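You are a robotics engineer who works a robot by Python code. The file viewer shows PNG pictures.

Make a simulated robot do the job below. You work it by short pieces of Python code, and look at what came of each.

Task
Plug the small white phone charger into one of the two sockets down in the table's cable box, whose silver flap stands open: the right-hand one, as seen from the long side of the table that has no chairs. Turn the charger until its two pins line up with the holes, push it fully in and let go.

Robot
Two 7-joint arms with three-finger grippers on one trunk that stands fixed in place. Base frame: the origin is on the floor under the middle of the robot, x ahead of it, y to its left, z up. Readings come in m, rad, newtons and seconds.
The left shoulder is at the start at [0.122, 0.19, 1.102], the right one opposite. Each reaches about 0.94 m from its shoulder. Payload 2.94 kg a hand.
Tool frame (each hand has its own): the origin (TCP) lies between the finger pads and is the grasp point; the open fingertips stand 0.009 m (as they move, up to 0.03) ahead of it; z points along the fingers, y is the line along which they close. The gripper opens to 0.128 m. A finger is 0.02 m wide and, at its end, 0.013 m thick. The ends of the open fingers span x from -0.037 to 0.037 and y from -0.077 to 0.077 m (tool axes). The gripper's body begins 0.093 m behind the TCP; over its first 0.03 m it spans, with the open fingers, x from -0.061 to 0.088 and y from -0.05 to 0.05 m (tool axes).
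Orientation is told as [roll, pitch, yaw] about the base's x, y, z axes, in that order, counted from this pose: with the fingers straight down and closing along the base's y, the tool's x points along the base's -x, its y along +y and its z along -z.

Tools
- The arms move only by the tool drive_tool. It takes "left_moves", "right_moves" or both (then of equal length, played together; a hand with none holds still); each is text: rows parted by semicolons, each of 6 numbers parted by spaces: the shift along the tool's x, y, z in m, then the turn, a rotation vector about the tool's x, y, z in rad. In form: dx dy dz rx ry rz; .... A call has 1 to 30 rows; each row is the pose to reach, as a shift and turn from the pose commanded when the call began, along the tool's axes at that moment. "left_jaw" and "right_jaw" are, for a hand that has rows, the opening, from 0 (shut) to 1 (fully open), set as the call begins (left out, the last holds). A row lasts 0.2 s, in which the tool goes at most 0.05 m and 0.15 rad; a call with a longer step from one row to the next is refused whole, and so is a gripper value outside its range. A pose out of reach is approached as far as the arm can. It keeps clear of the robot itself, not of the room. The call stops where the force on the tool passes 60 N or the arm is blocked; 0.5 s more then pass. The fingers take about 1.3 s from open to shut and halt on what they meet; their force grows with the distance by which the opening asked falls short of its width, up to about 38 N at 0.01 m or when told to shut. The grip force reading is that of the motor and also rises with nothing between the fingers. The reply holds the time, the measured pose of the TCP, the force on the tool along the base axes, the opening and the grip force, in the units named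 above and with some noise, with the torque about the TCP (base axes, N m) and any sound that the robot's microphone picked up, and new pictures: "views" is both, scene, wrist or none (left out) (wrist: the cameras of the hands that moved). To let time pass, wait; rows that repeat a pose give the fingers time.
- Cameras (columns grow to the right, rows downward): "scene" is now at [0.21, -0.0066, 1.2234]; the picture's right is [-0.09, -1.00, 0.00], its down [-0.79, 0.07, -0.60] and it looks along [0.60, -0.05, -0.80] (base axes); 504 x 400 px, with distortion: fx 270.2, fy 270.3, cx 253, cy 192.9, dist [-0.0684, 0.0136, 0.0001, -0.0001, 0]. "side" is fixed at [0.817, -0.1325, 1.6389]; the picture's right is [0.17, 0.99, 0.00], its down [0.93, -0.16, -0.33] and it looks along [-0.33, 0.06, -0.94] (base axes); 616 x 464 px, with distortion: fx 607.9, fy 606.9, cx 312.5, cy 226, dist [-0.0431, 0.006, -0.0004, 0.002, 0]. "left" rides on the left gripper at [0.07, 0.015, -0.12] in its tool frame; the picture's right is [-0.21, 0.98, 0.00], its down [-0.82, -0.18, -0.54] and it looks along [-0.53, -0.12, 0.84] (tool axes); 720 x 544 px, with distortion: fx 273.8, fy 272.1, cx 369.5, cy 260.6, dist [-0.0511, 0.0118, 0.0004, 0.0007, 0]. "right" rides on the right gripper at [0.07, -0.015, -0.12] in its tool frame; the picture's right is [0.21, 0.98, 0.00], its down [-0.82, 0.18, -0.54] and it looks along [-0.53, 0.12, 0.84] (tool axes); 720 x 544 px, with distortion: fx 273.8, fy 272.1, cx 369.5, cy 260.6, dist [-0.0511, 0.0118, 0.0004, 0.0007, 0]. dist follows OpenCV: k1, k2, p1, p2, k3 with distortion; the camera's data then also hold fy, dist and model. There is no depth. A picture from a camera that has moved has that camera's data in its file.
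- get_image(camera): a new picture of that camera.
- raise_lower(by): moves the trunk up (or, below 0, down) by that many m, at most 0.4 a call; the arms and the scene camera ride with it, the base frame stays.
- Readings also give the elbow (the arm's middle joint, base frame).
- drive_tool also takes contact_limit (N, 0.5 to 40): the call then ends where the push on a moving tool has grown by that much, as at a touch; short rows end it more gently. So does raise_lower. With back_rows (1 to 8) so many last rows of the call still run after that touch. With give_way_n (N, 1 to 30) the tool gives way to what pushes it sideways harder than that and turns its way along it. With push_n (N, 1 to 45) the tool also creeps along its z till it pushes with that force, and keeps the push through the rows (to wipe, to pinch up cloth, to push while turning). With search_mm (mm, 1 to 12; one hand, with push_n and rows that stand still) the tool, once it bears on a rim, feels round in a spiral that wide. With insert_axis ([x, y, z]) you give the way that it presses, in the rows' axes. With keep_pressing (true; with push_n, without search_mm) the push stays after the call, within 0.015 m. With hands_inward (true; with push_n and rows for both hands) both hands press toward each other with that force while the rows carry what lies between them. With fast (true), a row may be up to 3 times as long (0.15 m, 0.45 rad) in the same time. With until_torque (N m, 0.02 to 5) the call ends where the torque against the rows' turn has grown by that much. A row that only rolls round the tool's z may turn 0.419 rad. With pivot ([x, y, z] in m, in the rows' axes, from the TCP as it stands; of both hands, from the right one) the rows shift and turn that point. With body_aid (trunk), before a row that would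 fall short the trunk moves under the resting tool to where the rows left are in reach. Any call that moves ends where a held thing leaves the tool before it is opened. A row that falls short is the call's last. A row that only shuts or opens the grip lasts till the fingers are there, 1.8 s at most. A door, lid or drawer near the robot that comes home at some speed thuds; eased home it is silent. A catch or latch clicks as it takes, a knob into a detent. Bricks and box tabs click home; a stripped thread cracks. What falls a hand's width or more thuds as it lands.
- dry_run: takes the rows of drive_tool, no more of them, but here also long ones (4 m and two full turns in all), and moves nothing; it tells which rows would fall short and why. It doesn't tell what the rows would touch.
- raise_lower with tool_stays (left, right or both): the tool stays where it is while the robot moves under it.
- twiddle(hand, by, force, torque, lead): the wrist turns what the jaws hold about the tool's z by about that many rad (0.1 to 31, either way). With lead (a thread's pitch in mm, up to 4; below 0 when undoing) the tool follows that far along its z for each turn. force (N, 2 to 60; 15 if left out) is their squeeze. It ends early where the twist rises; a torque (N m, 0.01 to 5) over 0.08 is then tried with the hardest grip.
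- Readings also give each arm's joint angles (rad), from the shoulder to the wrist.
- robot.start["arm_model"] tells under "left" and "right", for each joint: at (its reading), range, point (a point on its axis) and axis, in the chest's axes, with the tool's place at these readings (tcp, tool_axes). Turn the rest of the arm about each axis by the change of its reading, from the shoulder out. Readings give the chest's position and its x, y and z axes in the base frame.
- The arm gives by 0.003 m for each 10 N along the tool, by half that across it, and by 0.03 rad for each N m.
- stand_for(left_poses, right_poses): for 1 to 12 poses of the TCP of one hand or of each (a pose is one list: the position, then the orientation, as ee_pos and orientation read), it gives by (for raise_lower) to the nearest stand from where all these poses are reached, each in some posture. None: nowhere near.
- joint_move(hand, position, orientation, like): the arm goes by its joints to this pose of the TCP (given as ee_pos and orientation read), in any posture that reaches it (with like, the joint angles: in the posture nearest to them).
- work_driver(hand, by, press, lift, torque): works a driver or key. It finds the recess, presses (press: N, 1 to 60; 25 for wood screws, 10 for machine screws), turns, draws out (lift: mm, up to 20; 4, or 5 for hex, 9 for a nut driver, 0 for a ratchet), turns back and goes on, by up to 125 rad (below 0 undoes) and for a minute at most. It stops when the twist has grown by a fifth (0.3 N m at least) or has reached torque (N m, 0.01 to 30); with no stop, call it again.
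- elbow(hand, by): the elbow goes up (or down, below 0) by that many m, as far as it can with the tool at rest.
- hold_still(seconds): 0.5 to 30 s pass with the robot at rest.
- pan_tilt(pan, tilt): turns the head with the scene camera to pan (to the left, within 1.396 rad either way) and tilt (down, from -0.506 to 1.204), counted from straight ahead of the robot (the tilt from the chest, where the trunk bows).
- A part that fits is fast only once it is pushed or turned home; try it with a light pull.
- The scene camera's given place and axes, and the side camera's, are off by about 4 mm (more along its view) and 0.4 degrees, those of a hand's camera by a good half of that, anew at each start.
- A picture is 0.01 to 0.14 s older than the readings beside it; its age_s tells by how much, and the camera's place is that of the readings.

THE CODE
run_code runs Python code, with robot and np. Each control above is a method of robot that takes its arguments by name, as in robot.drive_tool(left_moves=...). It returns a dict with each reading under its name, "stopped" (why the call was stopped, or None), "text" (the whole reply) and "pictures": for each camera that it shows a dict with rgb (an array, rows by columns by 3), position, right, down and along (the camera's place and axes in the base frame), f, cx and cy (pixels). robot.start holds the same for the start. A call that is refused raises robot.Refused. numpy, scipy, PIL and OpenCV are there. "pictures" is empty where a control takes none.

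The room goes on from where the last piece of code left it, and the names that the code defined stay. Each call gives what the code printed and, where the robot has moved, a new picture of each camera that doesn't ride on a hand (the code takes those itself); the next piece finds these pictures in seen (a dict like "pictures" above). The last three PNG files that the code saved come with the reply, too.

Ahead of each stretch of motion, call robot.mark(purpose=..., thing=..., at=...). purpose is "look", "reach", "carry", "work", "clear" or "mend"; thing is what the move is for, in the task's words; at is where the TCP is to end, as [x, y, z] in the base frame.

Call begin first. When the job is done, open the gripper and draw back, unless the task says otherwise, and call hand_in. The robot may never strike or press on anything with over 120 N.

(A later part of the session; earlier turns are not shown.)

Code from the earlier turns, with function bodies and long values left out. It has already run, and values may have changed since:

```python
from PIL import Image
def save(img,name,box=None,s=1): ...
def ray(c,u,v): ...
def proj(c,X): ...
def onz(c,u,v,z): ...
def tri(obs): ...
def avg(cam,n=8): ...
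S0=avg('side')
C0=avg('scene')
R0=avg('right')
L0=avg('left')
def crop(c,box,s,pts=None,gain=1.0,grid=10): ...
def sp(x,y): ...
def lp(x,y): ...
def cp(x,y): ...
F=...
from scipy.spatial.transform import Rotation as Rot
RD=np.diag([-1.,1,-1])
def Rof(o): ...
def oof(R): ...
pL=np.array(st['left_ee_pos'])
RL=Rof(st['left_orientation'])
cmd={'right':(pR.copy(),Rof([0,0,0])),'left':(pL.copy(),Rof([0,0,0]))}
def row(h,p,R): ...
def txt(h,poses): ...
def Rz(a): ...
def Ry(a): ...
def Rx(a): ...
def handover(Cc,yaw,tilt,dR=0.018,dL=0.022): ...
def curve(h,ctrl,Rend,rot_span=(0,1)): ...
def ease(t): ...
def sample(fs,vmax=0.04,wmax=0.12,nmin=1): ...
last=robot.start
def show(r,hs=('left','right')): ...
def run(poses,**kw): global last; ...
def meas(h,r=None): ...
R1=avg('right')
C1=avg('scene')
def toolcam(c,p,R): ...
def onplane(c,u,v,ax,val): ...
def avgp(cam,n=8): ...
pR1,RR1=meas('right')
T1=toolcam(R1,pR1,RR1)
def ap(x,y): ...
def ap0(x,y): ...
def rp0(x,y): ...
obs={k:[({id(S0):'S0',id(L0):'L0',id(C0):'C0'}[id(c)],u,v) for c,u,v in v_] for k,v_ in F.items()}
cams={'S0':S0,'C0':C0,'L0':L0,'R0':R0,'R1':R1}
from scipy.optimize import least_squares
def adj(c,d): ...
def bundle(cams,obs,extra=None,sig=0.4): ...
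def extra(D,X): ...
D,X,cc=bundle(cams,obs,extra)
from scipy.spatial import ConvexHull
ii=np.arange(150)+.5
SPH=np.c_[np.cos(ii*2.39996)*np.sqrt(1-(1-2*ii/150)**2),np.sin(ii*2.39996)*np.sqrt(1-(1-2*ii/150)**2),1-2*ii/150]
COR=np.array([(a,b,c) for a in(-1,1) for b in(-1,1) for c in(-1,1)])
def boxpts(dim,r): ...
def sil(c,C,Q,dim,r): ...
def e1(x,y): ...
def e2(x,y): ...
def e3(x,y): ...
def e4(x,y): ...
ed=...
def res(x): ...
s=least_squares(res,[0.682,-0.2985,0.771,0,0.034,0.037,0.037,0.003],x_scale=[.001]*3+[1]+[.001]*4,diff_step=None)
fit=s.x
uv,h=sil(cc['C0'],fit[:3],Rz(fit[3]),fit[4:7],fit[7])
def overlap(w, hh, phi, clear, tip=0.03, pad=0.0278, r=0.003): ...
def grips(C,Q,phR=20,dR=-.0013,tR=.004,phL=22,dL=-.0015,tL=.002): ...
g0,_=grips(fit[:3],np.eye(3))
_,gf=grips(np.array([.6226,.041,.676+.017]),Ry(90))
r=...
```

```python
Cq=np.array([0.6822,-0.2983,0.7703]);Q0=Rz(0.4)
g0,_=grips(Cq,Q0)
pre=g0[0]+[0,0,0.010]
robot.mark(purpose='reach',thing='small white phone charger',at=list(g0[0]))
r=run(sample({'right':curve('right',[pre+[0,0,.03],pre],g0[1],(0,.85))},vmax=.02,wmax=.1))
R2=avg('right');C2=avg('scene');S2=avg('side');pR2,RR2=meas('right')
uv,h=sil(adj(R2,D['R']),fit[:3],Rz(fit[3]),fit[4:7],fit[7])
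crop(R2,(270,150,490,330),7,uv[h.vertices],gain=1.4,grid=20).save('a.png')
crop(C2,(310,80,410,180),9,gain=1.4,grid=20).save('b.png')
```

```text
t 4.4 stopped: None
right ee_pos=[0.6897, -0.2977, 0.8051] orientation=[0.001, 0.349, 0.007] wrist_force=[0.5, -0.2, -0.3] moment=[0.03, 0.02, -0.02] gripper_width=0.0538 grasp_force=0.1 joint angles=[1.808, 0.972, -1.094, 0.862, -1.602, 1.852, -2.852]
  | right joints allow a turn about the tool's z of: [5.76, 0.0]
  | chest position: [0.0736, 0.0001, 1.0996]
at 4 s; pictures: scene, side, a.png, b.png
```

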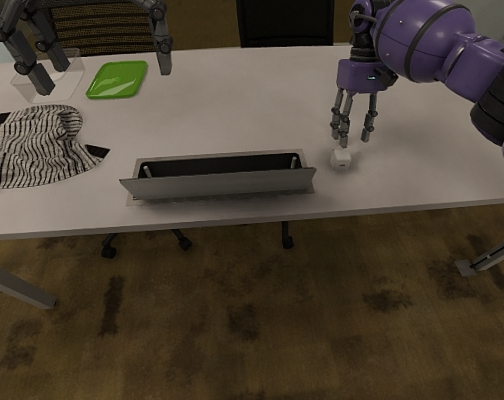

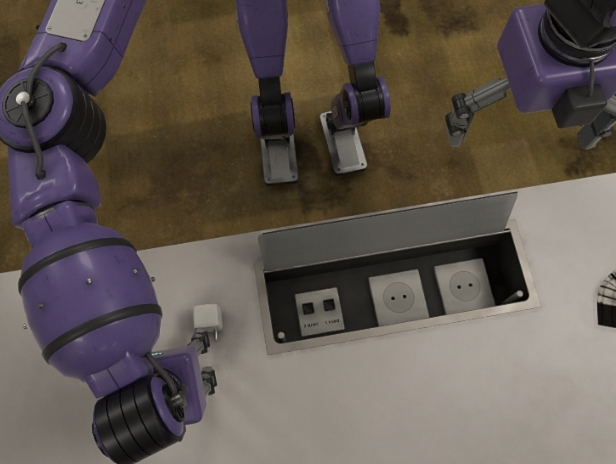

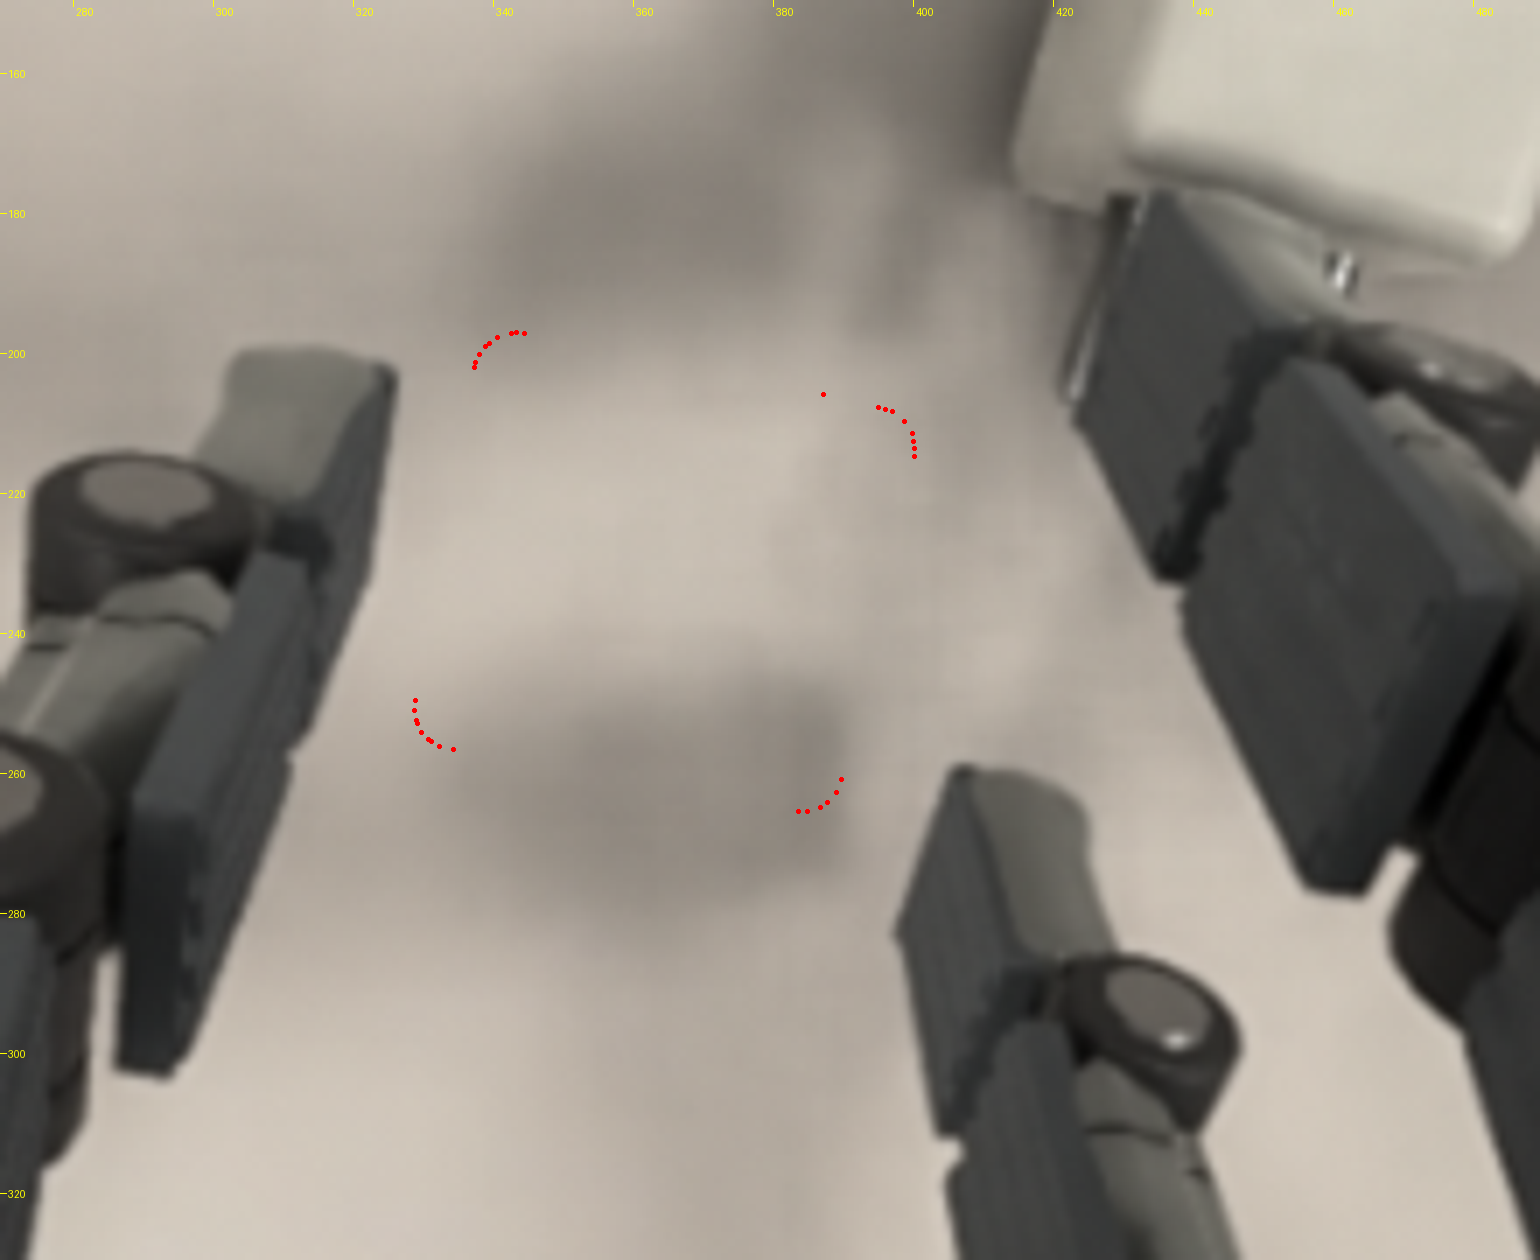

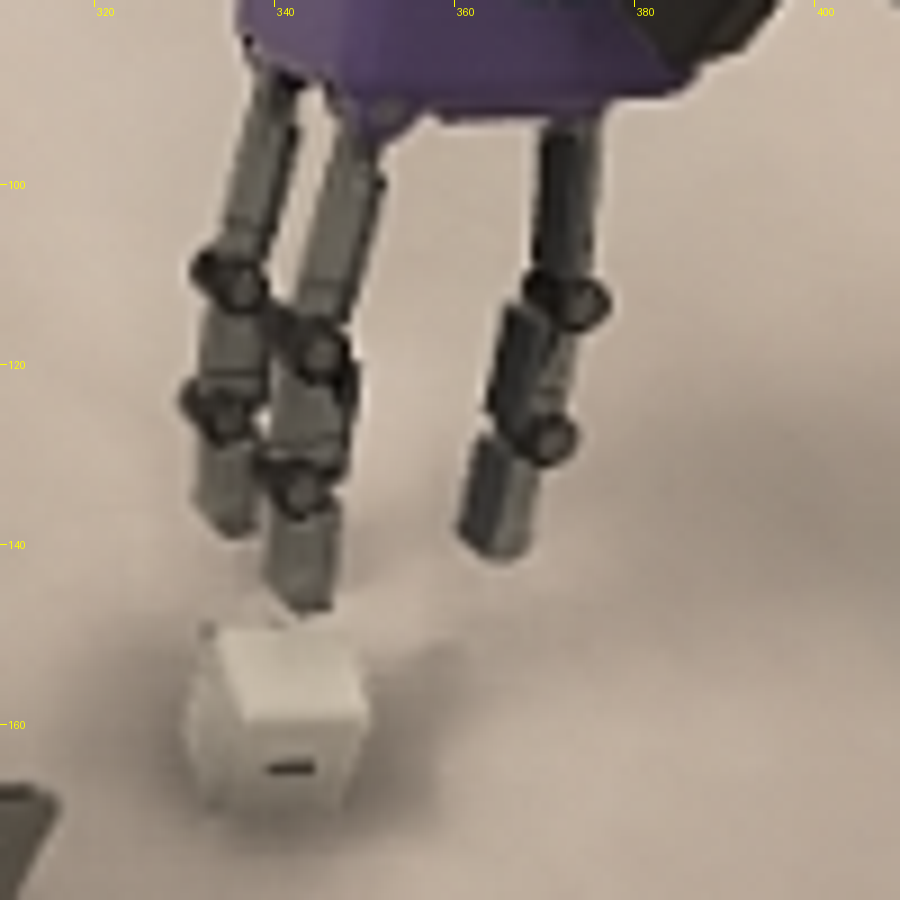

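```python
print(last['text'])
crop(R2,(390,70,530,230),7,gain=1.3,grid=10).save('a.png')
crop(S2,(180,290,240,355),14,gain=1.3).save('b.png')
crop(C2,(320,135,365,180),18,gain=1.3).save('c.png')
```

```text
t: 4.4
left_ee_pos: [0.5382, 0.1409, 1.058]
left_orientation: [0.001, 0.0, 0.0]
left_wrist_force: [-0.1, -0.5, -0.1]
left_moment: [-0.02, -0.01, 0.0]
left_gripper_width: 0.1281
left_grasp_force: 0.1
left_joint angles: [2.005, 1.201, -0.775, 1.892, -1.321, 2.011, -1.913]
left_elbow: [0.4058, 0.4117, 1.1457]
right_ee_pos: [0.6897, -0.2977, 0.8051]
right_orientation: [0.001, 0.349, 0.007]
right_wrist_force: [0.5, -0.2, -0.3]
right_moment: [0.03, 0.02, -0.02]
right_gripper_width: 0.0538
right_grasp_force: 0.1
right_joint angles: [1.808, 0.972, -1.094, 0.862, -1.602, 1.852, -2.852]
right_elbow: [0.4379, -0.3617, 1.051]
right joints allow a turn about the tool's z of: [5.76, 0.0]
trunk travel left (down, up): [-0.303, 0.244]
chest position: [0.0736, 0.0001, 1.0996]
chest axes: [[0.8247, 0.0, -0.5655], [0.0, 1.0, -0.0001], [0.5655, 0.0001, 0.8247]]
head pan, tilt: [-0.087, 0.922]
at 4 s; pictures: a.png, b.png, c.png
```

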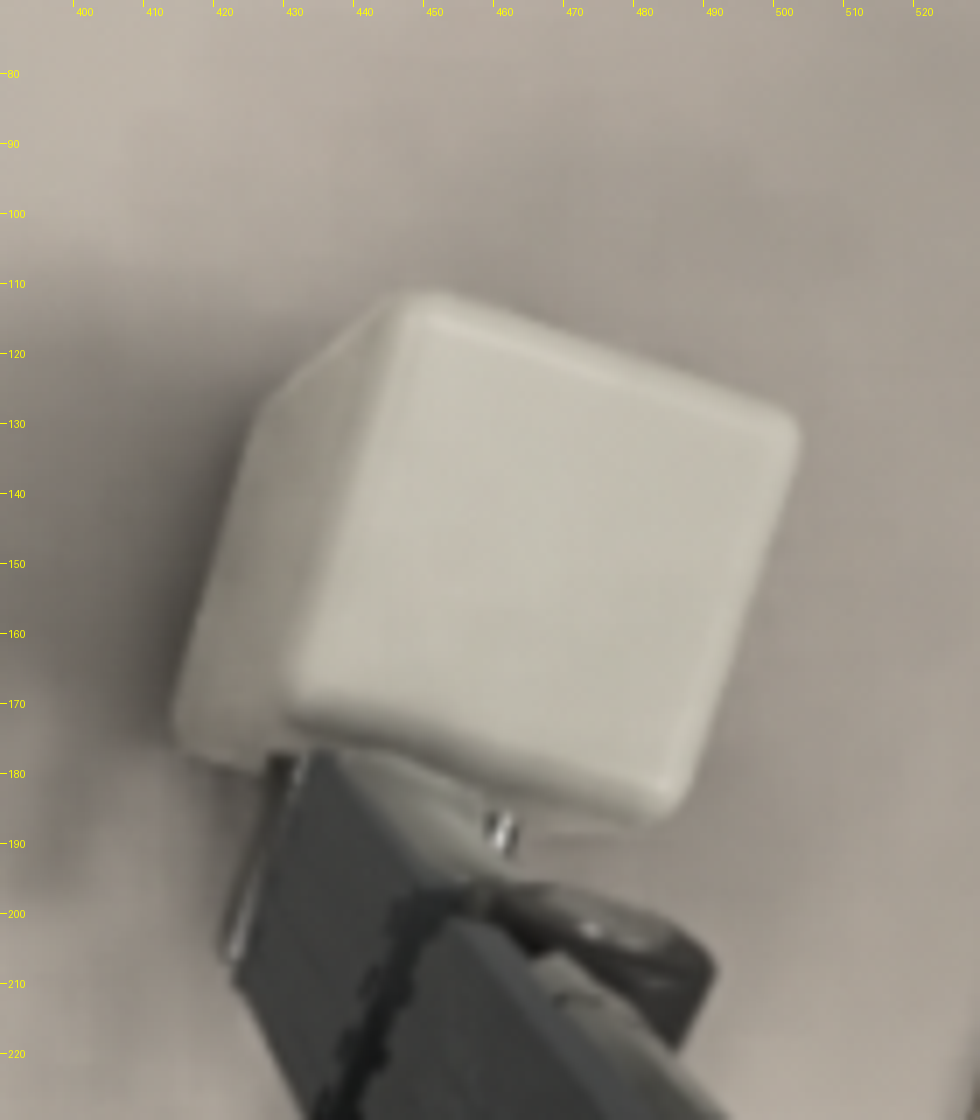

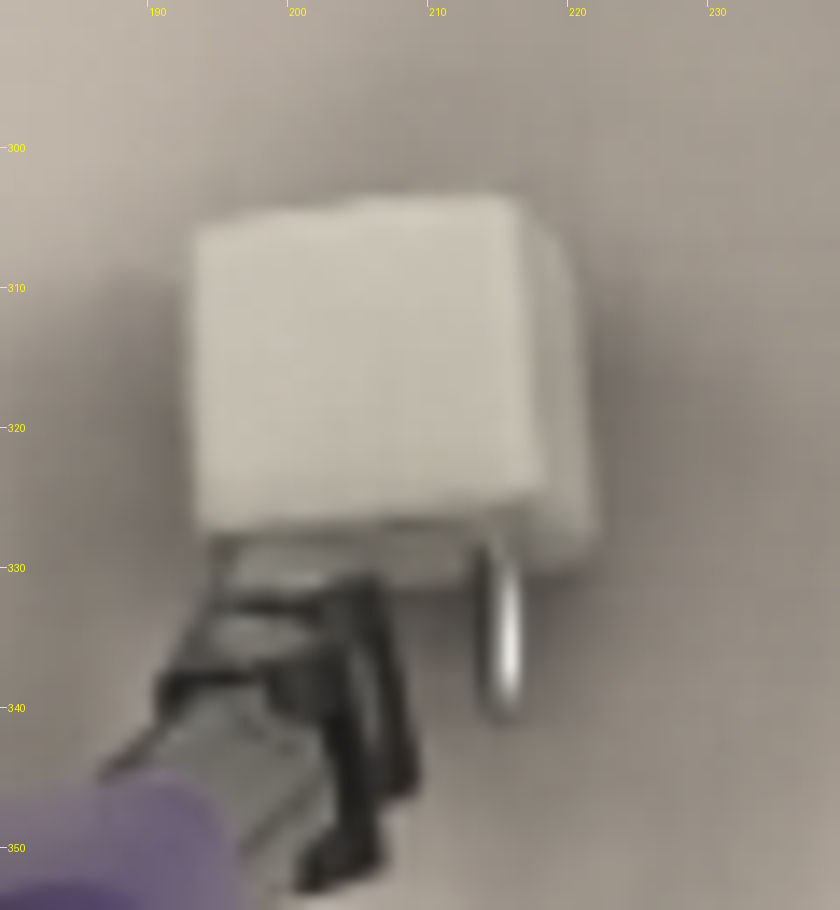

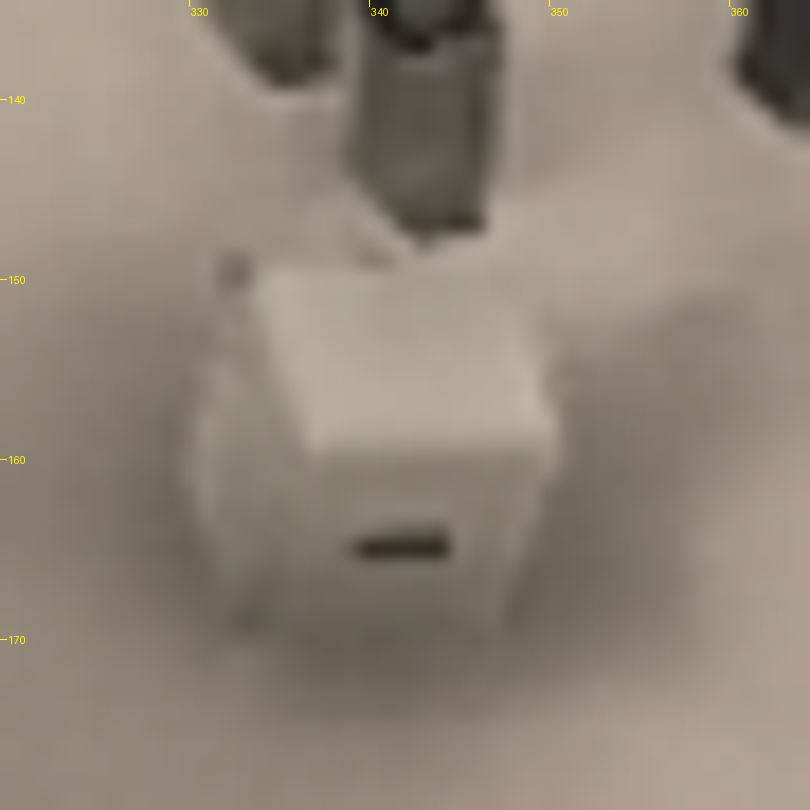

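```python
L2=avg('left')
for c in (L0,L2): print([toolcam(c,pL,RL)[k] for k in ['position','right','along']])
print([toolcam(R2,pR2,RR2)[k] for k in ['position','right','along']])
for c in (C0,C1,C2): print([c[k] for k in ['position','right','along']])
crop(R2,(520,0,720,330),4,gain=1.2,grid=20).save('a.png')
crop(R2,(290,165,450,325),8,gain=1.8,grid=10).save('b.png')
im=Image.new('RGB',(1500,800))
im.paste(crop(R0,(215,185,265,265),10,gain=2),(0,0));im.paste(crop(R0,(485,190,535,270),10,gain=2),(500,0));im.paste(crop(R0,(445,275,495,355),10,gain=2),(1000,0));im.save('c.png')
```

```text
[array([ 0.071 ,  0.0151, -0.1193]), array([-0.215 ,  0.9767, -0.0006]), array([-0.5274, -0.1155,  0.8418])]
[array([ 0.071 ,  0.0151, -0.1193]), array([-0.2151,  0.9766, -0.0006]), array([-0.5275, -0.1156,  0.8417])]
[array([ 0.0711, -0.0143, -0.1213]), array([0.2162, 0.9763, 0.0004]), array([-0.5282,  0.1166,  0.8411])]
[array([ 0.21  , -0.0066,  1.2234]), array([-0.0878, -0.9961,  0.    ]), array([ 0.6024, -0.0531, -0.7964])]
[array([ 0.2101, -0.0065,  1.2231]), array([-0.0876, -0.9962,  0.    ]), array([ 0.6024, -0.053 , -0.7964])]
[array([ 0.2102, -0.0065,  1.2231]), array([-0.0875, -0.9962,  0.0001]), array([ 0.6024, -0.053 , -0.7964])]
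at 4 s; pictures: a.png, b.png, c.png
```

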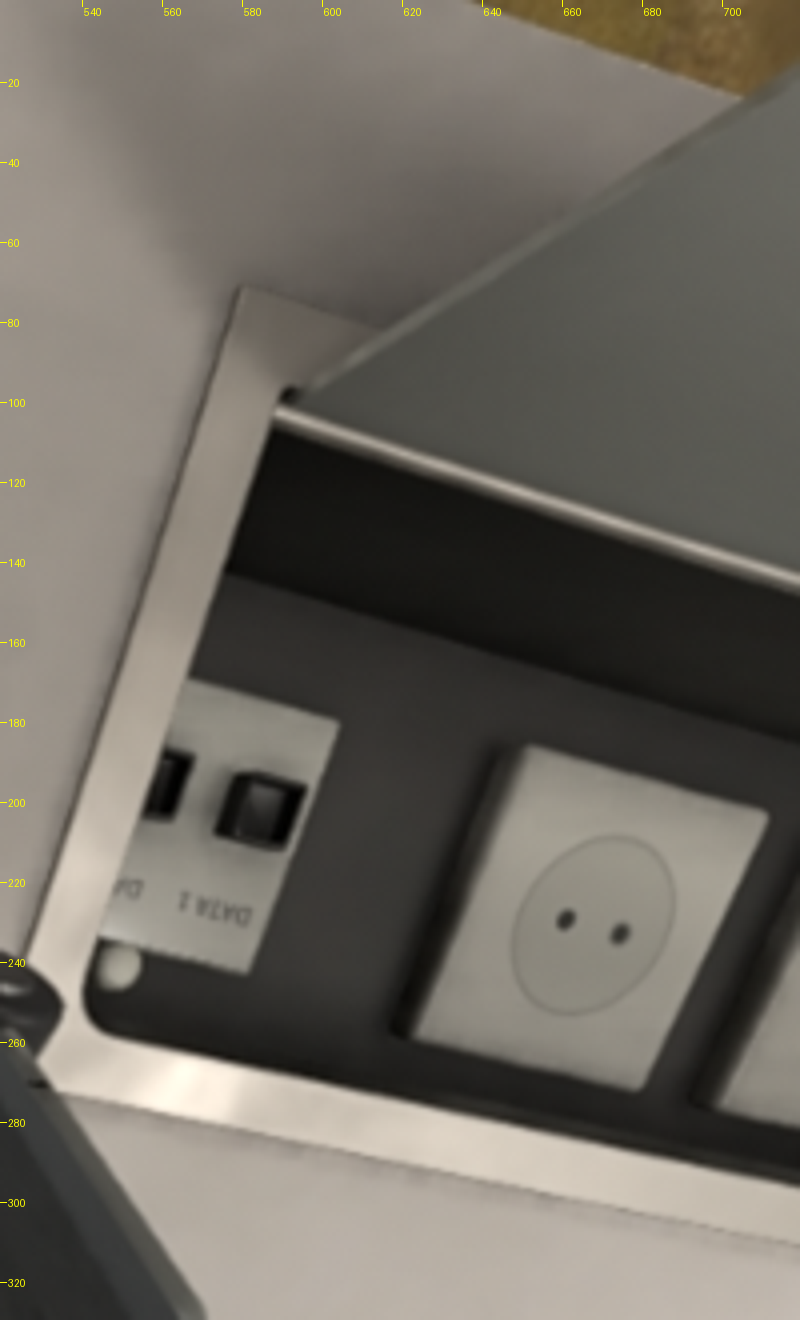

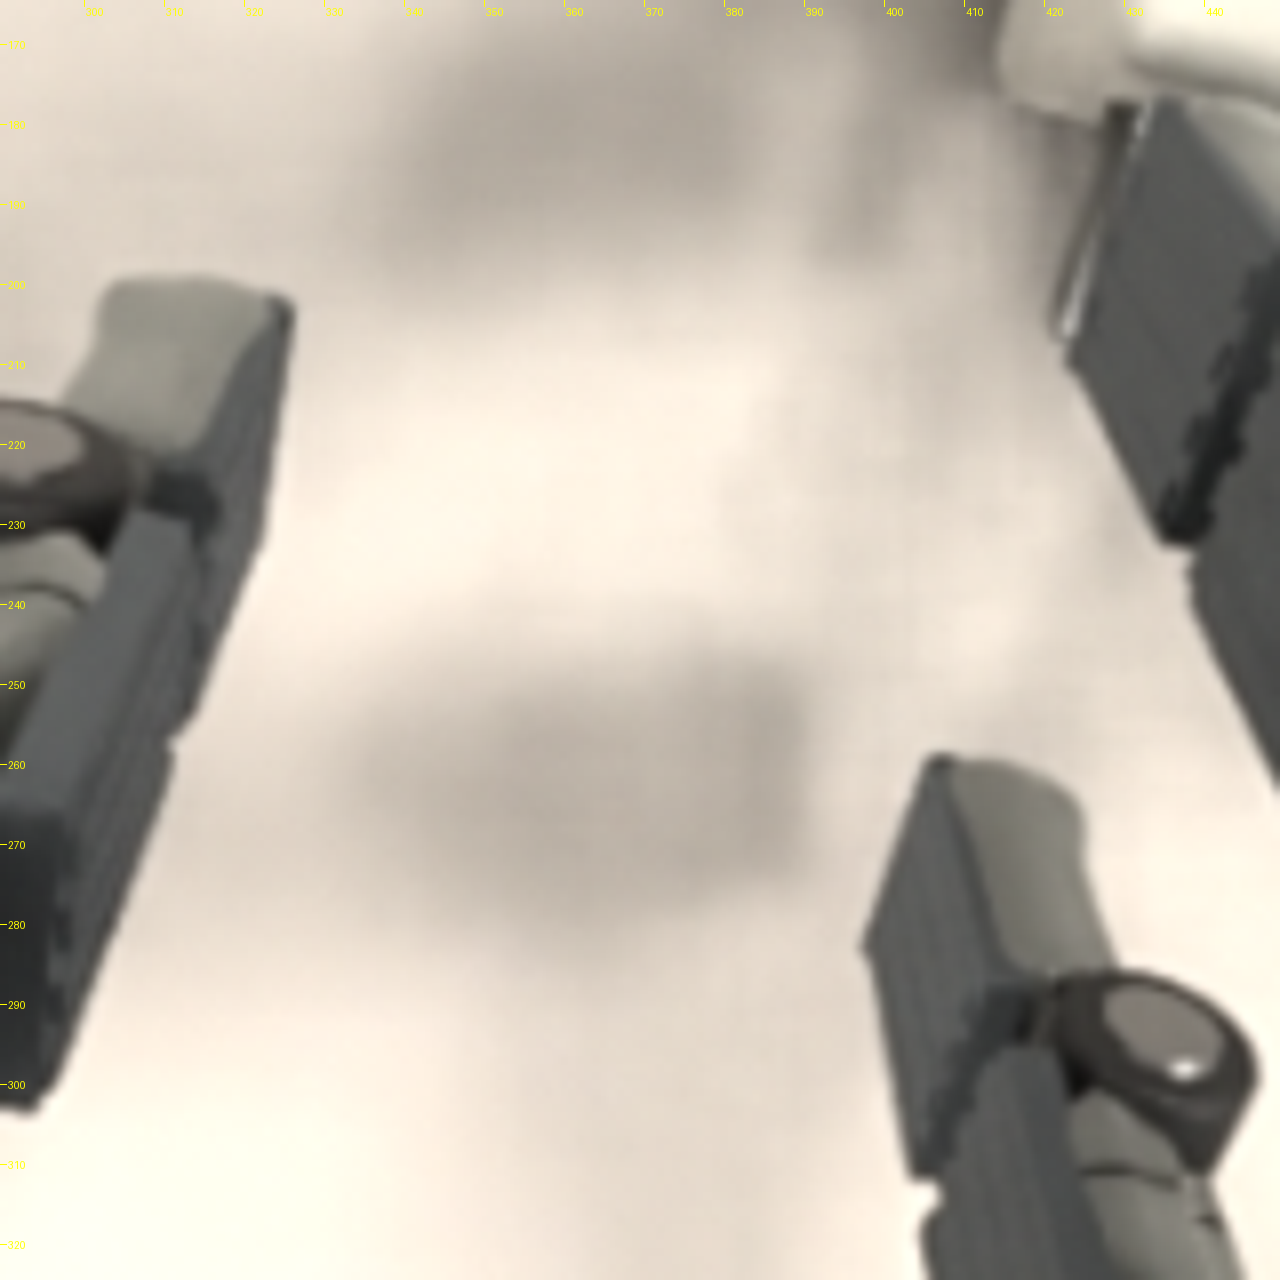

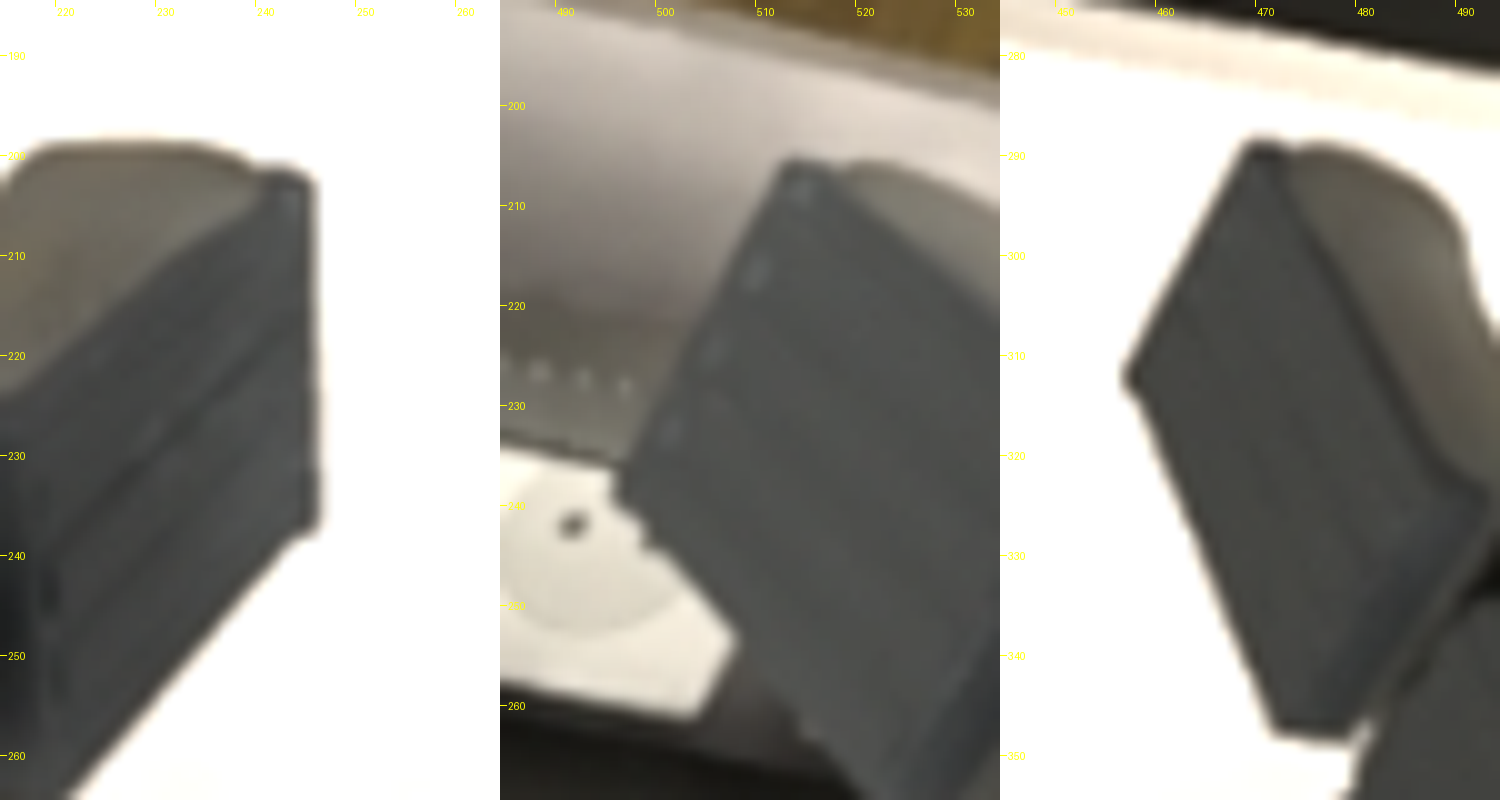

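```python
def nominal(h):
    s=-1 if h=='right' else 1
    al=np.array([-0.5285,-s*0.1158,0.8410]);al/=np.linalg.norm(al)
    ri=np.array([al[1],-al[0],0]);ri/=np.linalg.norm(ri)
    return dict(R0,position=np.array([0.070,s*0.0153,-0.120]),right=ri,down=np.cross(al,ri),along=al)
NOM={'R':nominal('right'),'L':nominal('left')}
print([NOM['R'][k] for k in ('right','down','along')])
def axes(c): return np.array([c['right'],c['down'],c['along']]).T
def toolpose(c,k):
    R=axes(c)@axes(NOM[k]).T; R=Rot.from_matrix(R).as_matrix()
    return c['position']-R@NOM[k]['position'],R
def mk(x0,y0,s): return lambda x,y:(x0+x/s-.5,y0+y/s-.5)
q=mk(520,0,4)
cams.update(R2=R2,C2=C2)
obs['h1'].append(('R2',*q(566,920)));obs['h2'].append(('R2',*q(620,934)))
obs['frame_nr'].append(('R2',*q(241,285)));obs['data_fl'].append(('R2',*q(248,974)))
obs['data_nl']=[('R2',*q(341,722)),('R1',*ap(1474,196)),('S0',*sp(460,537))]
obs['s1_nr']=[('R2',*q(528,743)),('S0',*sp(617,486))]
obs['s1_nl']=[('R2',*q(771,815)),('S0',*sp(865,444))]
obs['s1_fr']=[('R2',*q(411,1038)),('L0',*lp(870,473)),('R0',*rp0(692,481))]
obs['s1_fl']=[('R2',*q(639,1092)),('L0',*lp(1077,430)),('R0',*rp0(957,538))]
q=mk(390,70,7);q2=mk(180,290,14);q3=mk(320,135,18)
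ed2={'R2':[q(*p) for p in [(430,290),(520,316),(650,362),(770,404),(802,440),(770,545),(725,685),(695,780),(660,824),(215,764),(172,725),(200,600),(245,445),(280,385),(350,325)]],
'S0':[q2(*p) for p in [(260,211),(400,199),(490,196),(560,235),(582,330),(598,500),(450,590),(194,480),(188,280)]],
'C2':[q3(*p) for p in [(300,268),(450,268),(540,360),(190,420)]]}
pins=[(0,'S0',-1,175.3,388.2),(0,'R0',-1,325,275.2),(0,'R1',-1,347.7,224.0),(0,'S0',1,189.2,386),(0,'R0',1,334.7,276.8),(0,'R1',1,369.8,228.2),(1,'S0',1,*q2(506,722)),(1,'R2',-1,*q(230,968))]
usbs=[(0,'C0',352.9,147.0),(0,'R0',333.9,252.7),(0,'R1',371.7,164.5),(1,'C2',*q3(401,548))]
for k in ('pinR','pinL','usb'): obs.pop(k,None)
q=mk(290,165,8);qa=mk(215,185,10);qb=mk(435,190,10);qc=mk(345,275,10)
e=.0003
fing=[('R',1,.01-e,-1,*q(295,304)),('R',1,-.01+e,-1,*q(264,540)),('R',1,.037-e,1,*q(1157,97)),('R',1,.017+e,1,*q(1063,360)),('R',1,-.017-e,1,*q(926,756)),('R',1,-.037+e,1,*q(859,946)),
('R',0,.01-e,-1,*qa(318,177)),('R',0,-.01+e,-1,*qa(322,531)),('R',0,.037-e,1,*qb(783,159)),('R',0,.017+e,1,*qb(610,494)),('R',0,-.017-e,1,*qc(1244,140)),('R',0,-.037+e,1,*qc(1118,380))]
def joint():
    names=list(obs); cn=list(cams)
    X0=np.array([tri([(cams[c],u,v) for c,u,v in obs[k]])[0] for k in names])
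    pri={'S':[.004,.004,.006,.007,.007,.007],'C':[.004,.004,.006,.007,.007,.007],'L':[.0022,.0022,.003,.004,.004,.004],'R':[.0022,.0022,.003,.004,.004,.004]}
    y0=np.array([.682,-.298,.005,.62,-.26,-.09,.034,.036,.036,.003,.751,.064,.008,.0272,.029])
    n0=24+6*len(cn)
    def unpack(x):
        return {k:x[6*i:6*i+6] for i,k in enumerate('SCLR')},{k:x[24+6*i:30+6*i] for i,k in enumerate(cn)},x[n0:n0+len(y0)],dict(zip(names,x[n0+len(y0):].reshape(-1,3)))
    def res(x,pr=False):
        D,E,y,X=unpack(x); cc={k:adj(c,D[k[0]]+E[k]) for k,c in cams.items()}
        r=[(proj(cc[c],X[k])[0]-(u,v))/.4 for k in names for c,u,v in obs[k]]
        r+=[D[k]/pri[k] for k in D]+[E[k]/(np.array([.0003]*3+[.0006]*3)*(0.01 if k[0]=='S' else 1)) for k in E]
        zs=np.array([X[k][2] for k in X if k.startswith('frame')]); zh=np.array([X[k][2] for k in X if k[0] in 'hs'])
        r+=[(zs-zs.mean())/.0002,(zh-zh.mean())/.0003,(zs.mean()-y[10]-.0007)/.0005]
        dim=y[6:9];ps=[(np.r_[y[3*i:3*i+2],y[10]+dim[2]/2],Rz(np.degrees(y[3*i+2]))) for i in(0,1)]
        a=[]
        for (C,Q),E_ in zip(ps,(ed,ed2)):
            for k,v in E_.items():
                uv,h=sil(cc[k],C,Q,dim,y[9]); a.append((np.c_[np.array(v),np.ones(len(v))]@h.equations.T).max(1)/0.5)
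        b=[(proj(cc[k],ps[i][0]+ps[i][1]@[dim[0]/2+.0187,s*.0095,0])[0]-(u,v))/.5 for i,k,s,u,v in pins]
        b+=[(proj(cc[k],ps[i][0]+ps[i][1]@[-dim[0]/2,0,0])[0]-(u,v))/.5 for i,k,u,v in usbs]
        f=[(proj(adj(NOM[k],D[k]),[fx,s*y[11+2*i],y[12+2*i]])[0]-(u,v))/.6 for k,i,fx,s,u,v in fing]
        if pr: print(np.concatenate(a).round(1),np.array(b).round(1).tolist(),np.array(f).round(1).tolist())
        r+=a+b+f+[(y[11:15]-[.0642,.008,.0272,.029])/[.0004,.0015,.0005,.002]]
        return np.concatenate([np.atleast_1d(a) for a in r])
    s=least_squares(res,np.r_[np.zeros(n0),y0,X0.ravel()],loss='soft_l1',f_scale=2,x_scale=0.001,max_nfev=15)
    D,E,y,X=unpack(s.x); cov=np.linalg.inv(s.jac.T@s.jac); SD,_,sy,SX=unpack(np.sqrt(np.diag(cov)))
    cc={k:adj(c,D[k[0]]+E[k]) for k,c in cams.items()}
    for k in names: print(k,X[k],SX[k],[round(float(np.linalg.norm(proj(cc[c],X[k])[0]-(u,v))),1) for c,u,v in obs[k]])
    print(D,SD['R']);print(y,'\n',sy);res(s.x,True)
    return D,X,y,cc
D,X,Y,cc=joint()
print(toolpose(R2,'R')[0],pR2,toolpose(R1,'R')[0],pR1)
```

```text
[array([0.214 , 0.9768, 0.    ]), array([-0.8215,  0.18  , -0.541 ]), array([-0.5285,  0.1158,  0.841 ])]
h1 [0.6238 0.0298 0.6778] [0.0007 0.001  0.0013] [0.3, 0.3, 0.3, 0.6]
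h2 [0.624  0.0489 0.6778] [0.0008 0.0011 0.0013] [0.3, 0.2, 0.4]
h3 [0.6239 0.1389 0.6776] [0.001  0.0013 0.0013] [0.1, 0.1]
h4 [0.6239 0.1582 0.6776] [0.001  0.0014 0.0013] [0.1, 0.1]
frame_fl [0.6889 0.2305 0.7533] [0.0011 0.0015 0.0011] [0.3, 0.2, 0.1]
frame_nl [0.5492 0.2307 0.7533] [0.001  0.0015 0.0011] [0.2, 0.1, 0.1]
frame_fr [ 0.6896 -0.179   0.7533] [0.0006 0.0006 0.0011] [0.0, 0.4, 0.3, 0.1]
frame_nr [ 0.5498 -0.179   0.7533] [0.0006 0.0006 0.001 ] [0.4, 0.3, 0.4, 0.1]
postL [0.6635 0.2063 0.7485] [0.001  0.0015 0.0016] [0.1, 0.1, 0.3]
postR [ 0.6643 -0.1553  0.7476] [0.0005 0.0006 0.0012] [0.2, 0.5, 0.1, 0.1, 0.2]
flapL [0.5392 0.2059 0.8489] [0.001  0.0014 0.0015] [0.1, 0.0, 0.1]
data_fl [ 0.6584 -0.0553  0.6728] [0.0006 0.0009 0.0013] [0.3, 0.7, 0.4, 0.6, 0.2]
data_fr [ 0.6586 -0.1252  0.6743] [0.0007 0.0008 0.0018] [0.1, 0.3, 0.4]
data_nl [ 0.59   -0.0561  0.6735] [0.0007 0.0011 0.0015] [0.6, 0.9, 0.3]
s1_nr [ 0.5829 -0.0029  0.6775] [0.0007 0.001  0.0013] [0.1, 0.2]
s1_nl [0.5833 0.0802 0.6776] [0.0008 0.0012 0.0013] [0.2, 0.3]
s1_fr [ 0.6649 -0.0025  0.6776] [0.0007 0.001  0.0013] [0.2, 0.3, 0.5]
s1_fl [0.6654 0.0808 0.6773] [0.0008 0.0012 0.0013] [0.6, 0.6, 0.2]
{'S': array([-0.0013, -0.0002,  0.0024,  0.0024, -0.0001,  0.0014]), 'C': array([ 0.0014,  0.0017, -0.0034, -0.004 ,  0.0089, -0.0026]), 'L': array([-0.0008,  0.0027, -0.0001, -0.0036, -0.0017, -0.0024]), 'R': array([-0.0012, -0.0004,  0.0016, -0.0033,  0.006 , -0.0002])} [0.0003 0.0005 0.0009 0.0016 0.0016 0.0016]
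[ 0.6823 -0.2997  0.0038  0.6265 -0.2549 -0.0434  0.0341  0.0363  0.0384
  0.0037  0.7524  0.064   0.0077  0.0271  0.0284] 
 [0.0005 0.0003 0.0059 0.0004 0.0004 0.0067 0.0003 0.0003 0.0007 0.0004
 0.0011 0.0003 0.0009 0.0002 0.001 ]
[ 0.6  0.8  0.8  0.9  0.2 -0.4  0.1  0.  -0.1  0.5 -0.1  0.3  0.1 -0.2
 -1.  -0.5 -0.2  0.1  0.2 -0.4 -0.8 -0.3  0.1 -0.2 -0.1  0.1 -0.  -0.3
  0.6  0.7  0.5  0.3 -0.2 -0.5 -1.  -0.2  0.3 -1.1 -0.4  0.1 -0.2  0.3
  0.3 -0.7  0.5 -0.1 -0.4  0.3 -0.1  0.2  0.5 -0.7  0.5 -0.5  0.5  0.2
  0.5  0.5  0.3 -0.5 -1.6  1.   0.2  0.5  0.9 -0.4 -1.5 -0.2 -0.6 -0.1
  0.5] [[2.1, 0.9], [0.3, -0.3], [-0.2, -0.6], [1.4, 0.6], [0.7, -0.2], [-0.6, -0.6], [0.3, 1.3], [1.2, 0.5], [0.2, 0.2], [0.4, 0.3], [0.7, -0.6], [0.0, -0.0]] [[0.3, -0.1], [-0.5, 0.6], [-0.3, -0.0], [0.3, -0.1], [0.1, -0.1], [0.3, -0.5], [-0.4, 1.0], [0.1, -0.9], [0.5, -0.2], [-0.2, -0.0], [-0.1, 0.4], [-0.1, -0.6]]
[ 0.6891 -0.2966  0.8067] [ 0.6897 -0.2977  0.8051] [ 0.6864 -0.297   0.8649] [ 0.6858 -0.2982  0.8649]
at 4 s; pictures: none, as the robot has not moved
```

```python
def handboxes(w,tip=0.030):
    B=[]
    for x0,s in((0,-1),(.027,1),(-.027,1)):
        B.append(([x0,s*(w/2+.0065),tip-.015],[.01,.0065,.015]))
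        B.append(([x0,s*(w/2+.0105),tip-.055],[.011,.0095,.025]))
        B.append(([x0,s*(w/2+.018),tip-.10],[.011,.013,.022]))
    B.append(([0,0,-.135],[.061,.05,.042]));B.append(([.08,0,-.135],[.022,.035,.03]));B.append(([-.072,0,-.14],[.014,.02,.03]))
    return [(np.array(a),np.array(b)) for a,b in B]
G=np.array([(a,b,c) for a in np.linspace(-1,1,9) for b in np.linspace(-1,1,9) for c in np.linspace(-1,1,17) if max(abs(a),abs(b),abs(c))==1])
def sdist(BA,pa,BB,pb):
    Pw=np.concatenate([c+G*hh for c,hh in BA])@pa[1].T+pa[0]; q=(Pw-pb[0])@pb[1]
    o=[]
    for c,hh in BB:
        d=abs(q-c)-hh; o.append((np.linalg.norm(np.maximum(d,0),axis=1)+np.minimum(d.max(1),0)).min())
    return min(o)
CB=[(np.zeros(3),np.array([.017,.018,.019]))]+[(np.array([.0265,s*.0095,0]),np.array([.0095,.002,.002])) for s in(-1,1)]
Cq=np.array([0.6265,-0.2549,0.7705]);Q0=Rz(-3)
g0,_=grips(Cq,Q0)
off=cmd['right'][0]-toolpose(R2,'R')[0]; print(off)
pre=g0[0]+off+[0,0,0.008]
p0=cmd['right'][0]
path=sample({'right':curve('right',[p0+[.004,.012,.028],[0.685,-0.252,0.832],pre+[.015,0,.008],pre],g0[1])},vmax=.017)
cl=[round(sdist(CB,(Cq,Q0),handboxes(.054),(p-off,R)),4) for p,R in [cmd['right']]+path['right']];print(cl)
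if min(cl[1:])>0.004:
    robot.mark(purpose='reach',thing='small white phone charger',at=list(g0[0]))
    r=run(path)
    R3=avg('right');C3=avg('scene');S3=avg('side')
    uv,h=sil(adj(R3,D['R']),np.r_[Y[3:5],Y[10]+Y[8]/2],Rz(np.degrees(Y[5])),Y[6:9],Y[9])
    crop(R3,(290,165,450,325),8,uv[h.vertices],gain=1.4).save('a.png')
    crop(C3,(300,100,400,200),9,gain=1.4,grid=20).save('b.png')
```

```text
[ 0.0008 -0.0016 -0.0015]
[np.float64(0.0018), np.float64(0.0087), np.float64(0.0159), np.float64(0.0183), np.float64(0.0139), np.float64(0.0105), np.float64(0.0083), np.float64(0.0086), np.float64(0.009)]
t 6.2 stopped: None
right ee_pos=[0.6359, -0.2551, 0.8021] orientation=[-0.002, 0.352, -0.054] wrist_force=[-0.3, 0.5, 0.4] moment=[-0.04, 0.01, -0.04] gripper_width=0.0538 grasp_force=0.1 joint angles=[1.707, 1.086, -1.04, 1.246, -1.518, 1.824, -2.532]
  | right joints allow a turn about the tool's z of: [5.585, -0.349]
  | chest position: [0.0736, -0.0, 1.0996]
at 6 s; pictures: scene, side, a.png, b.png
```

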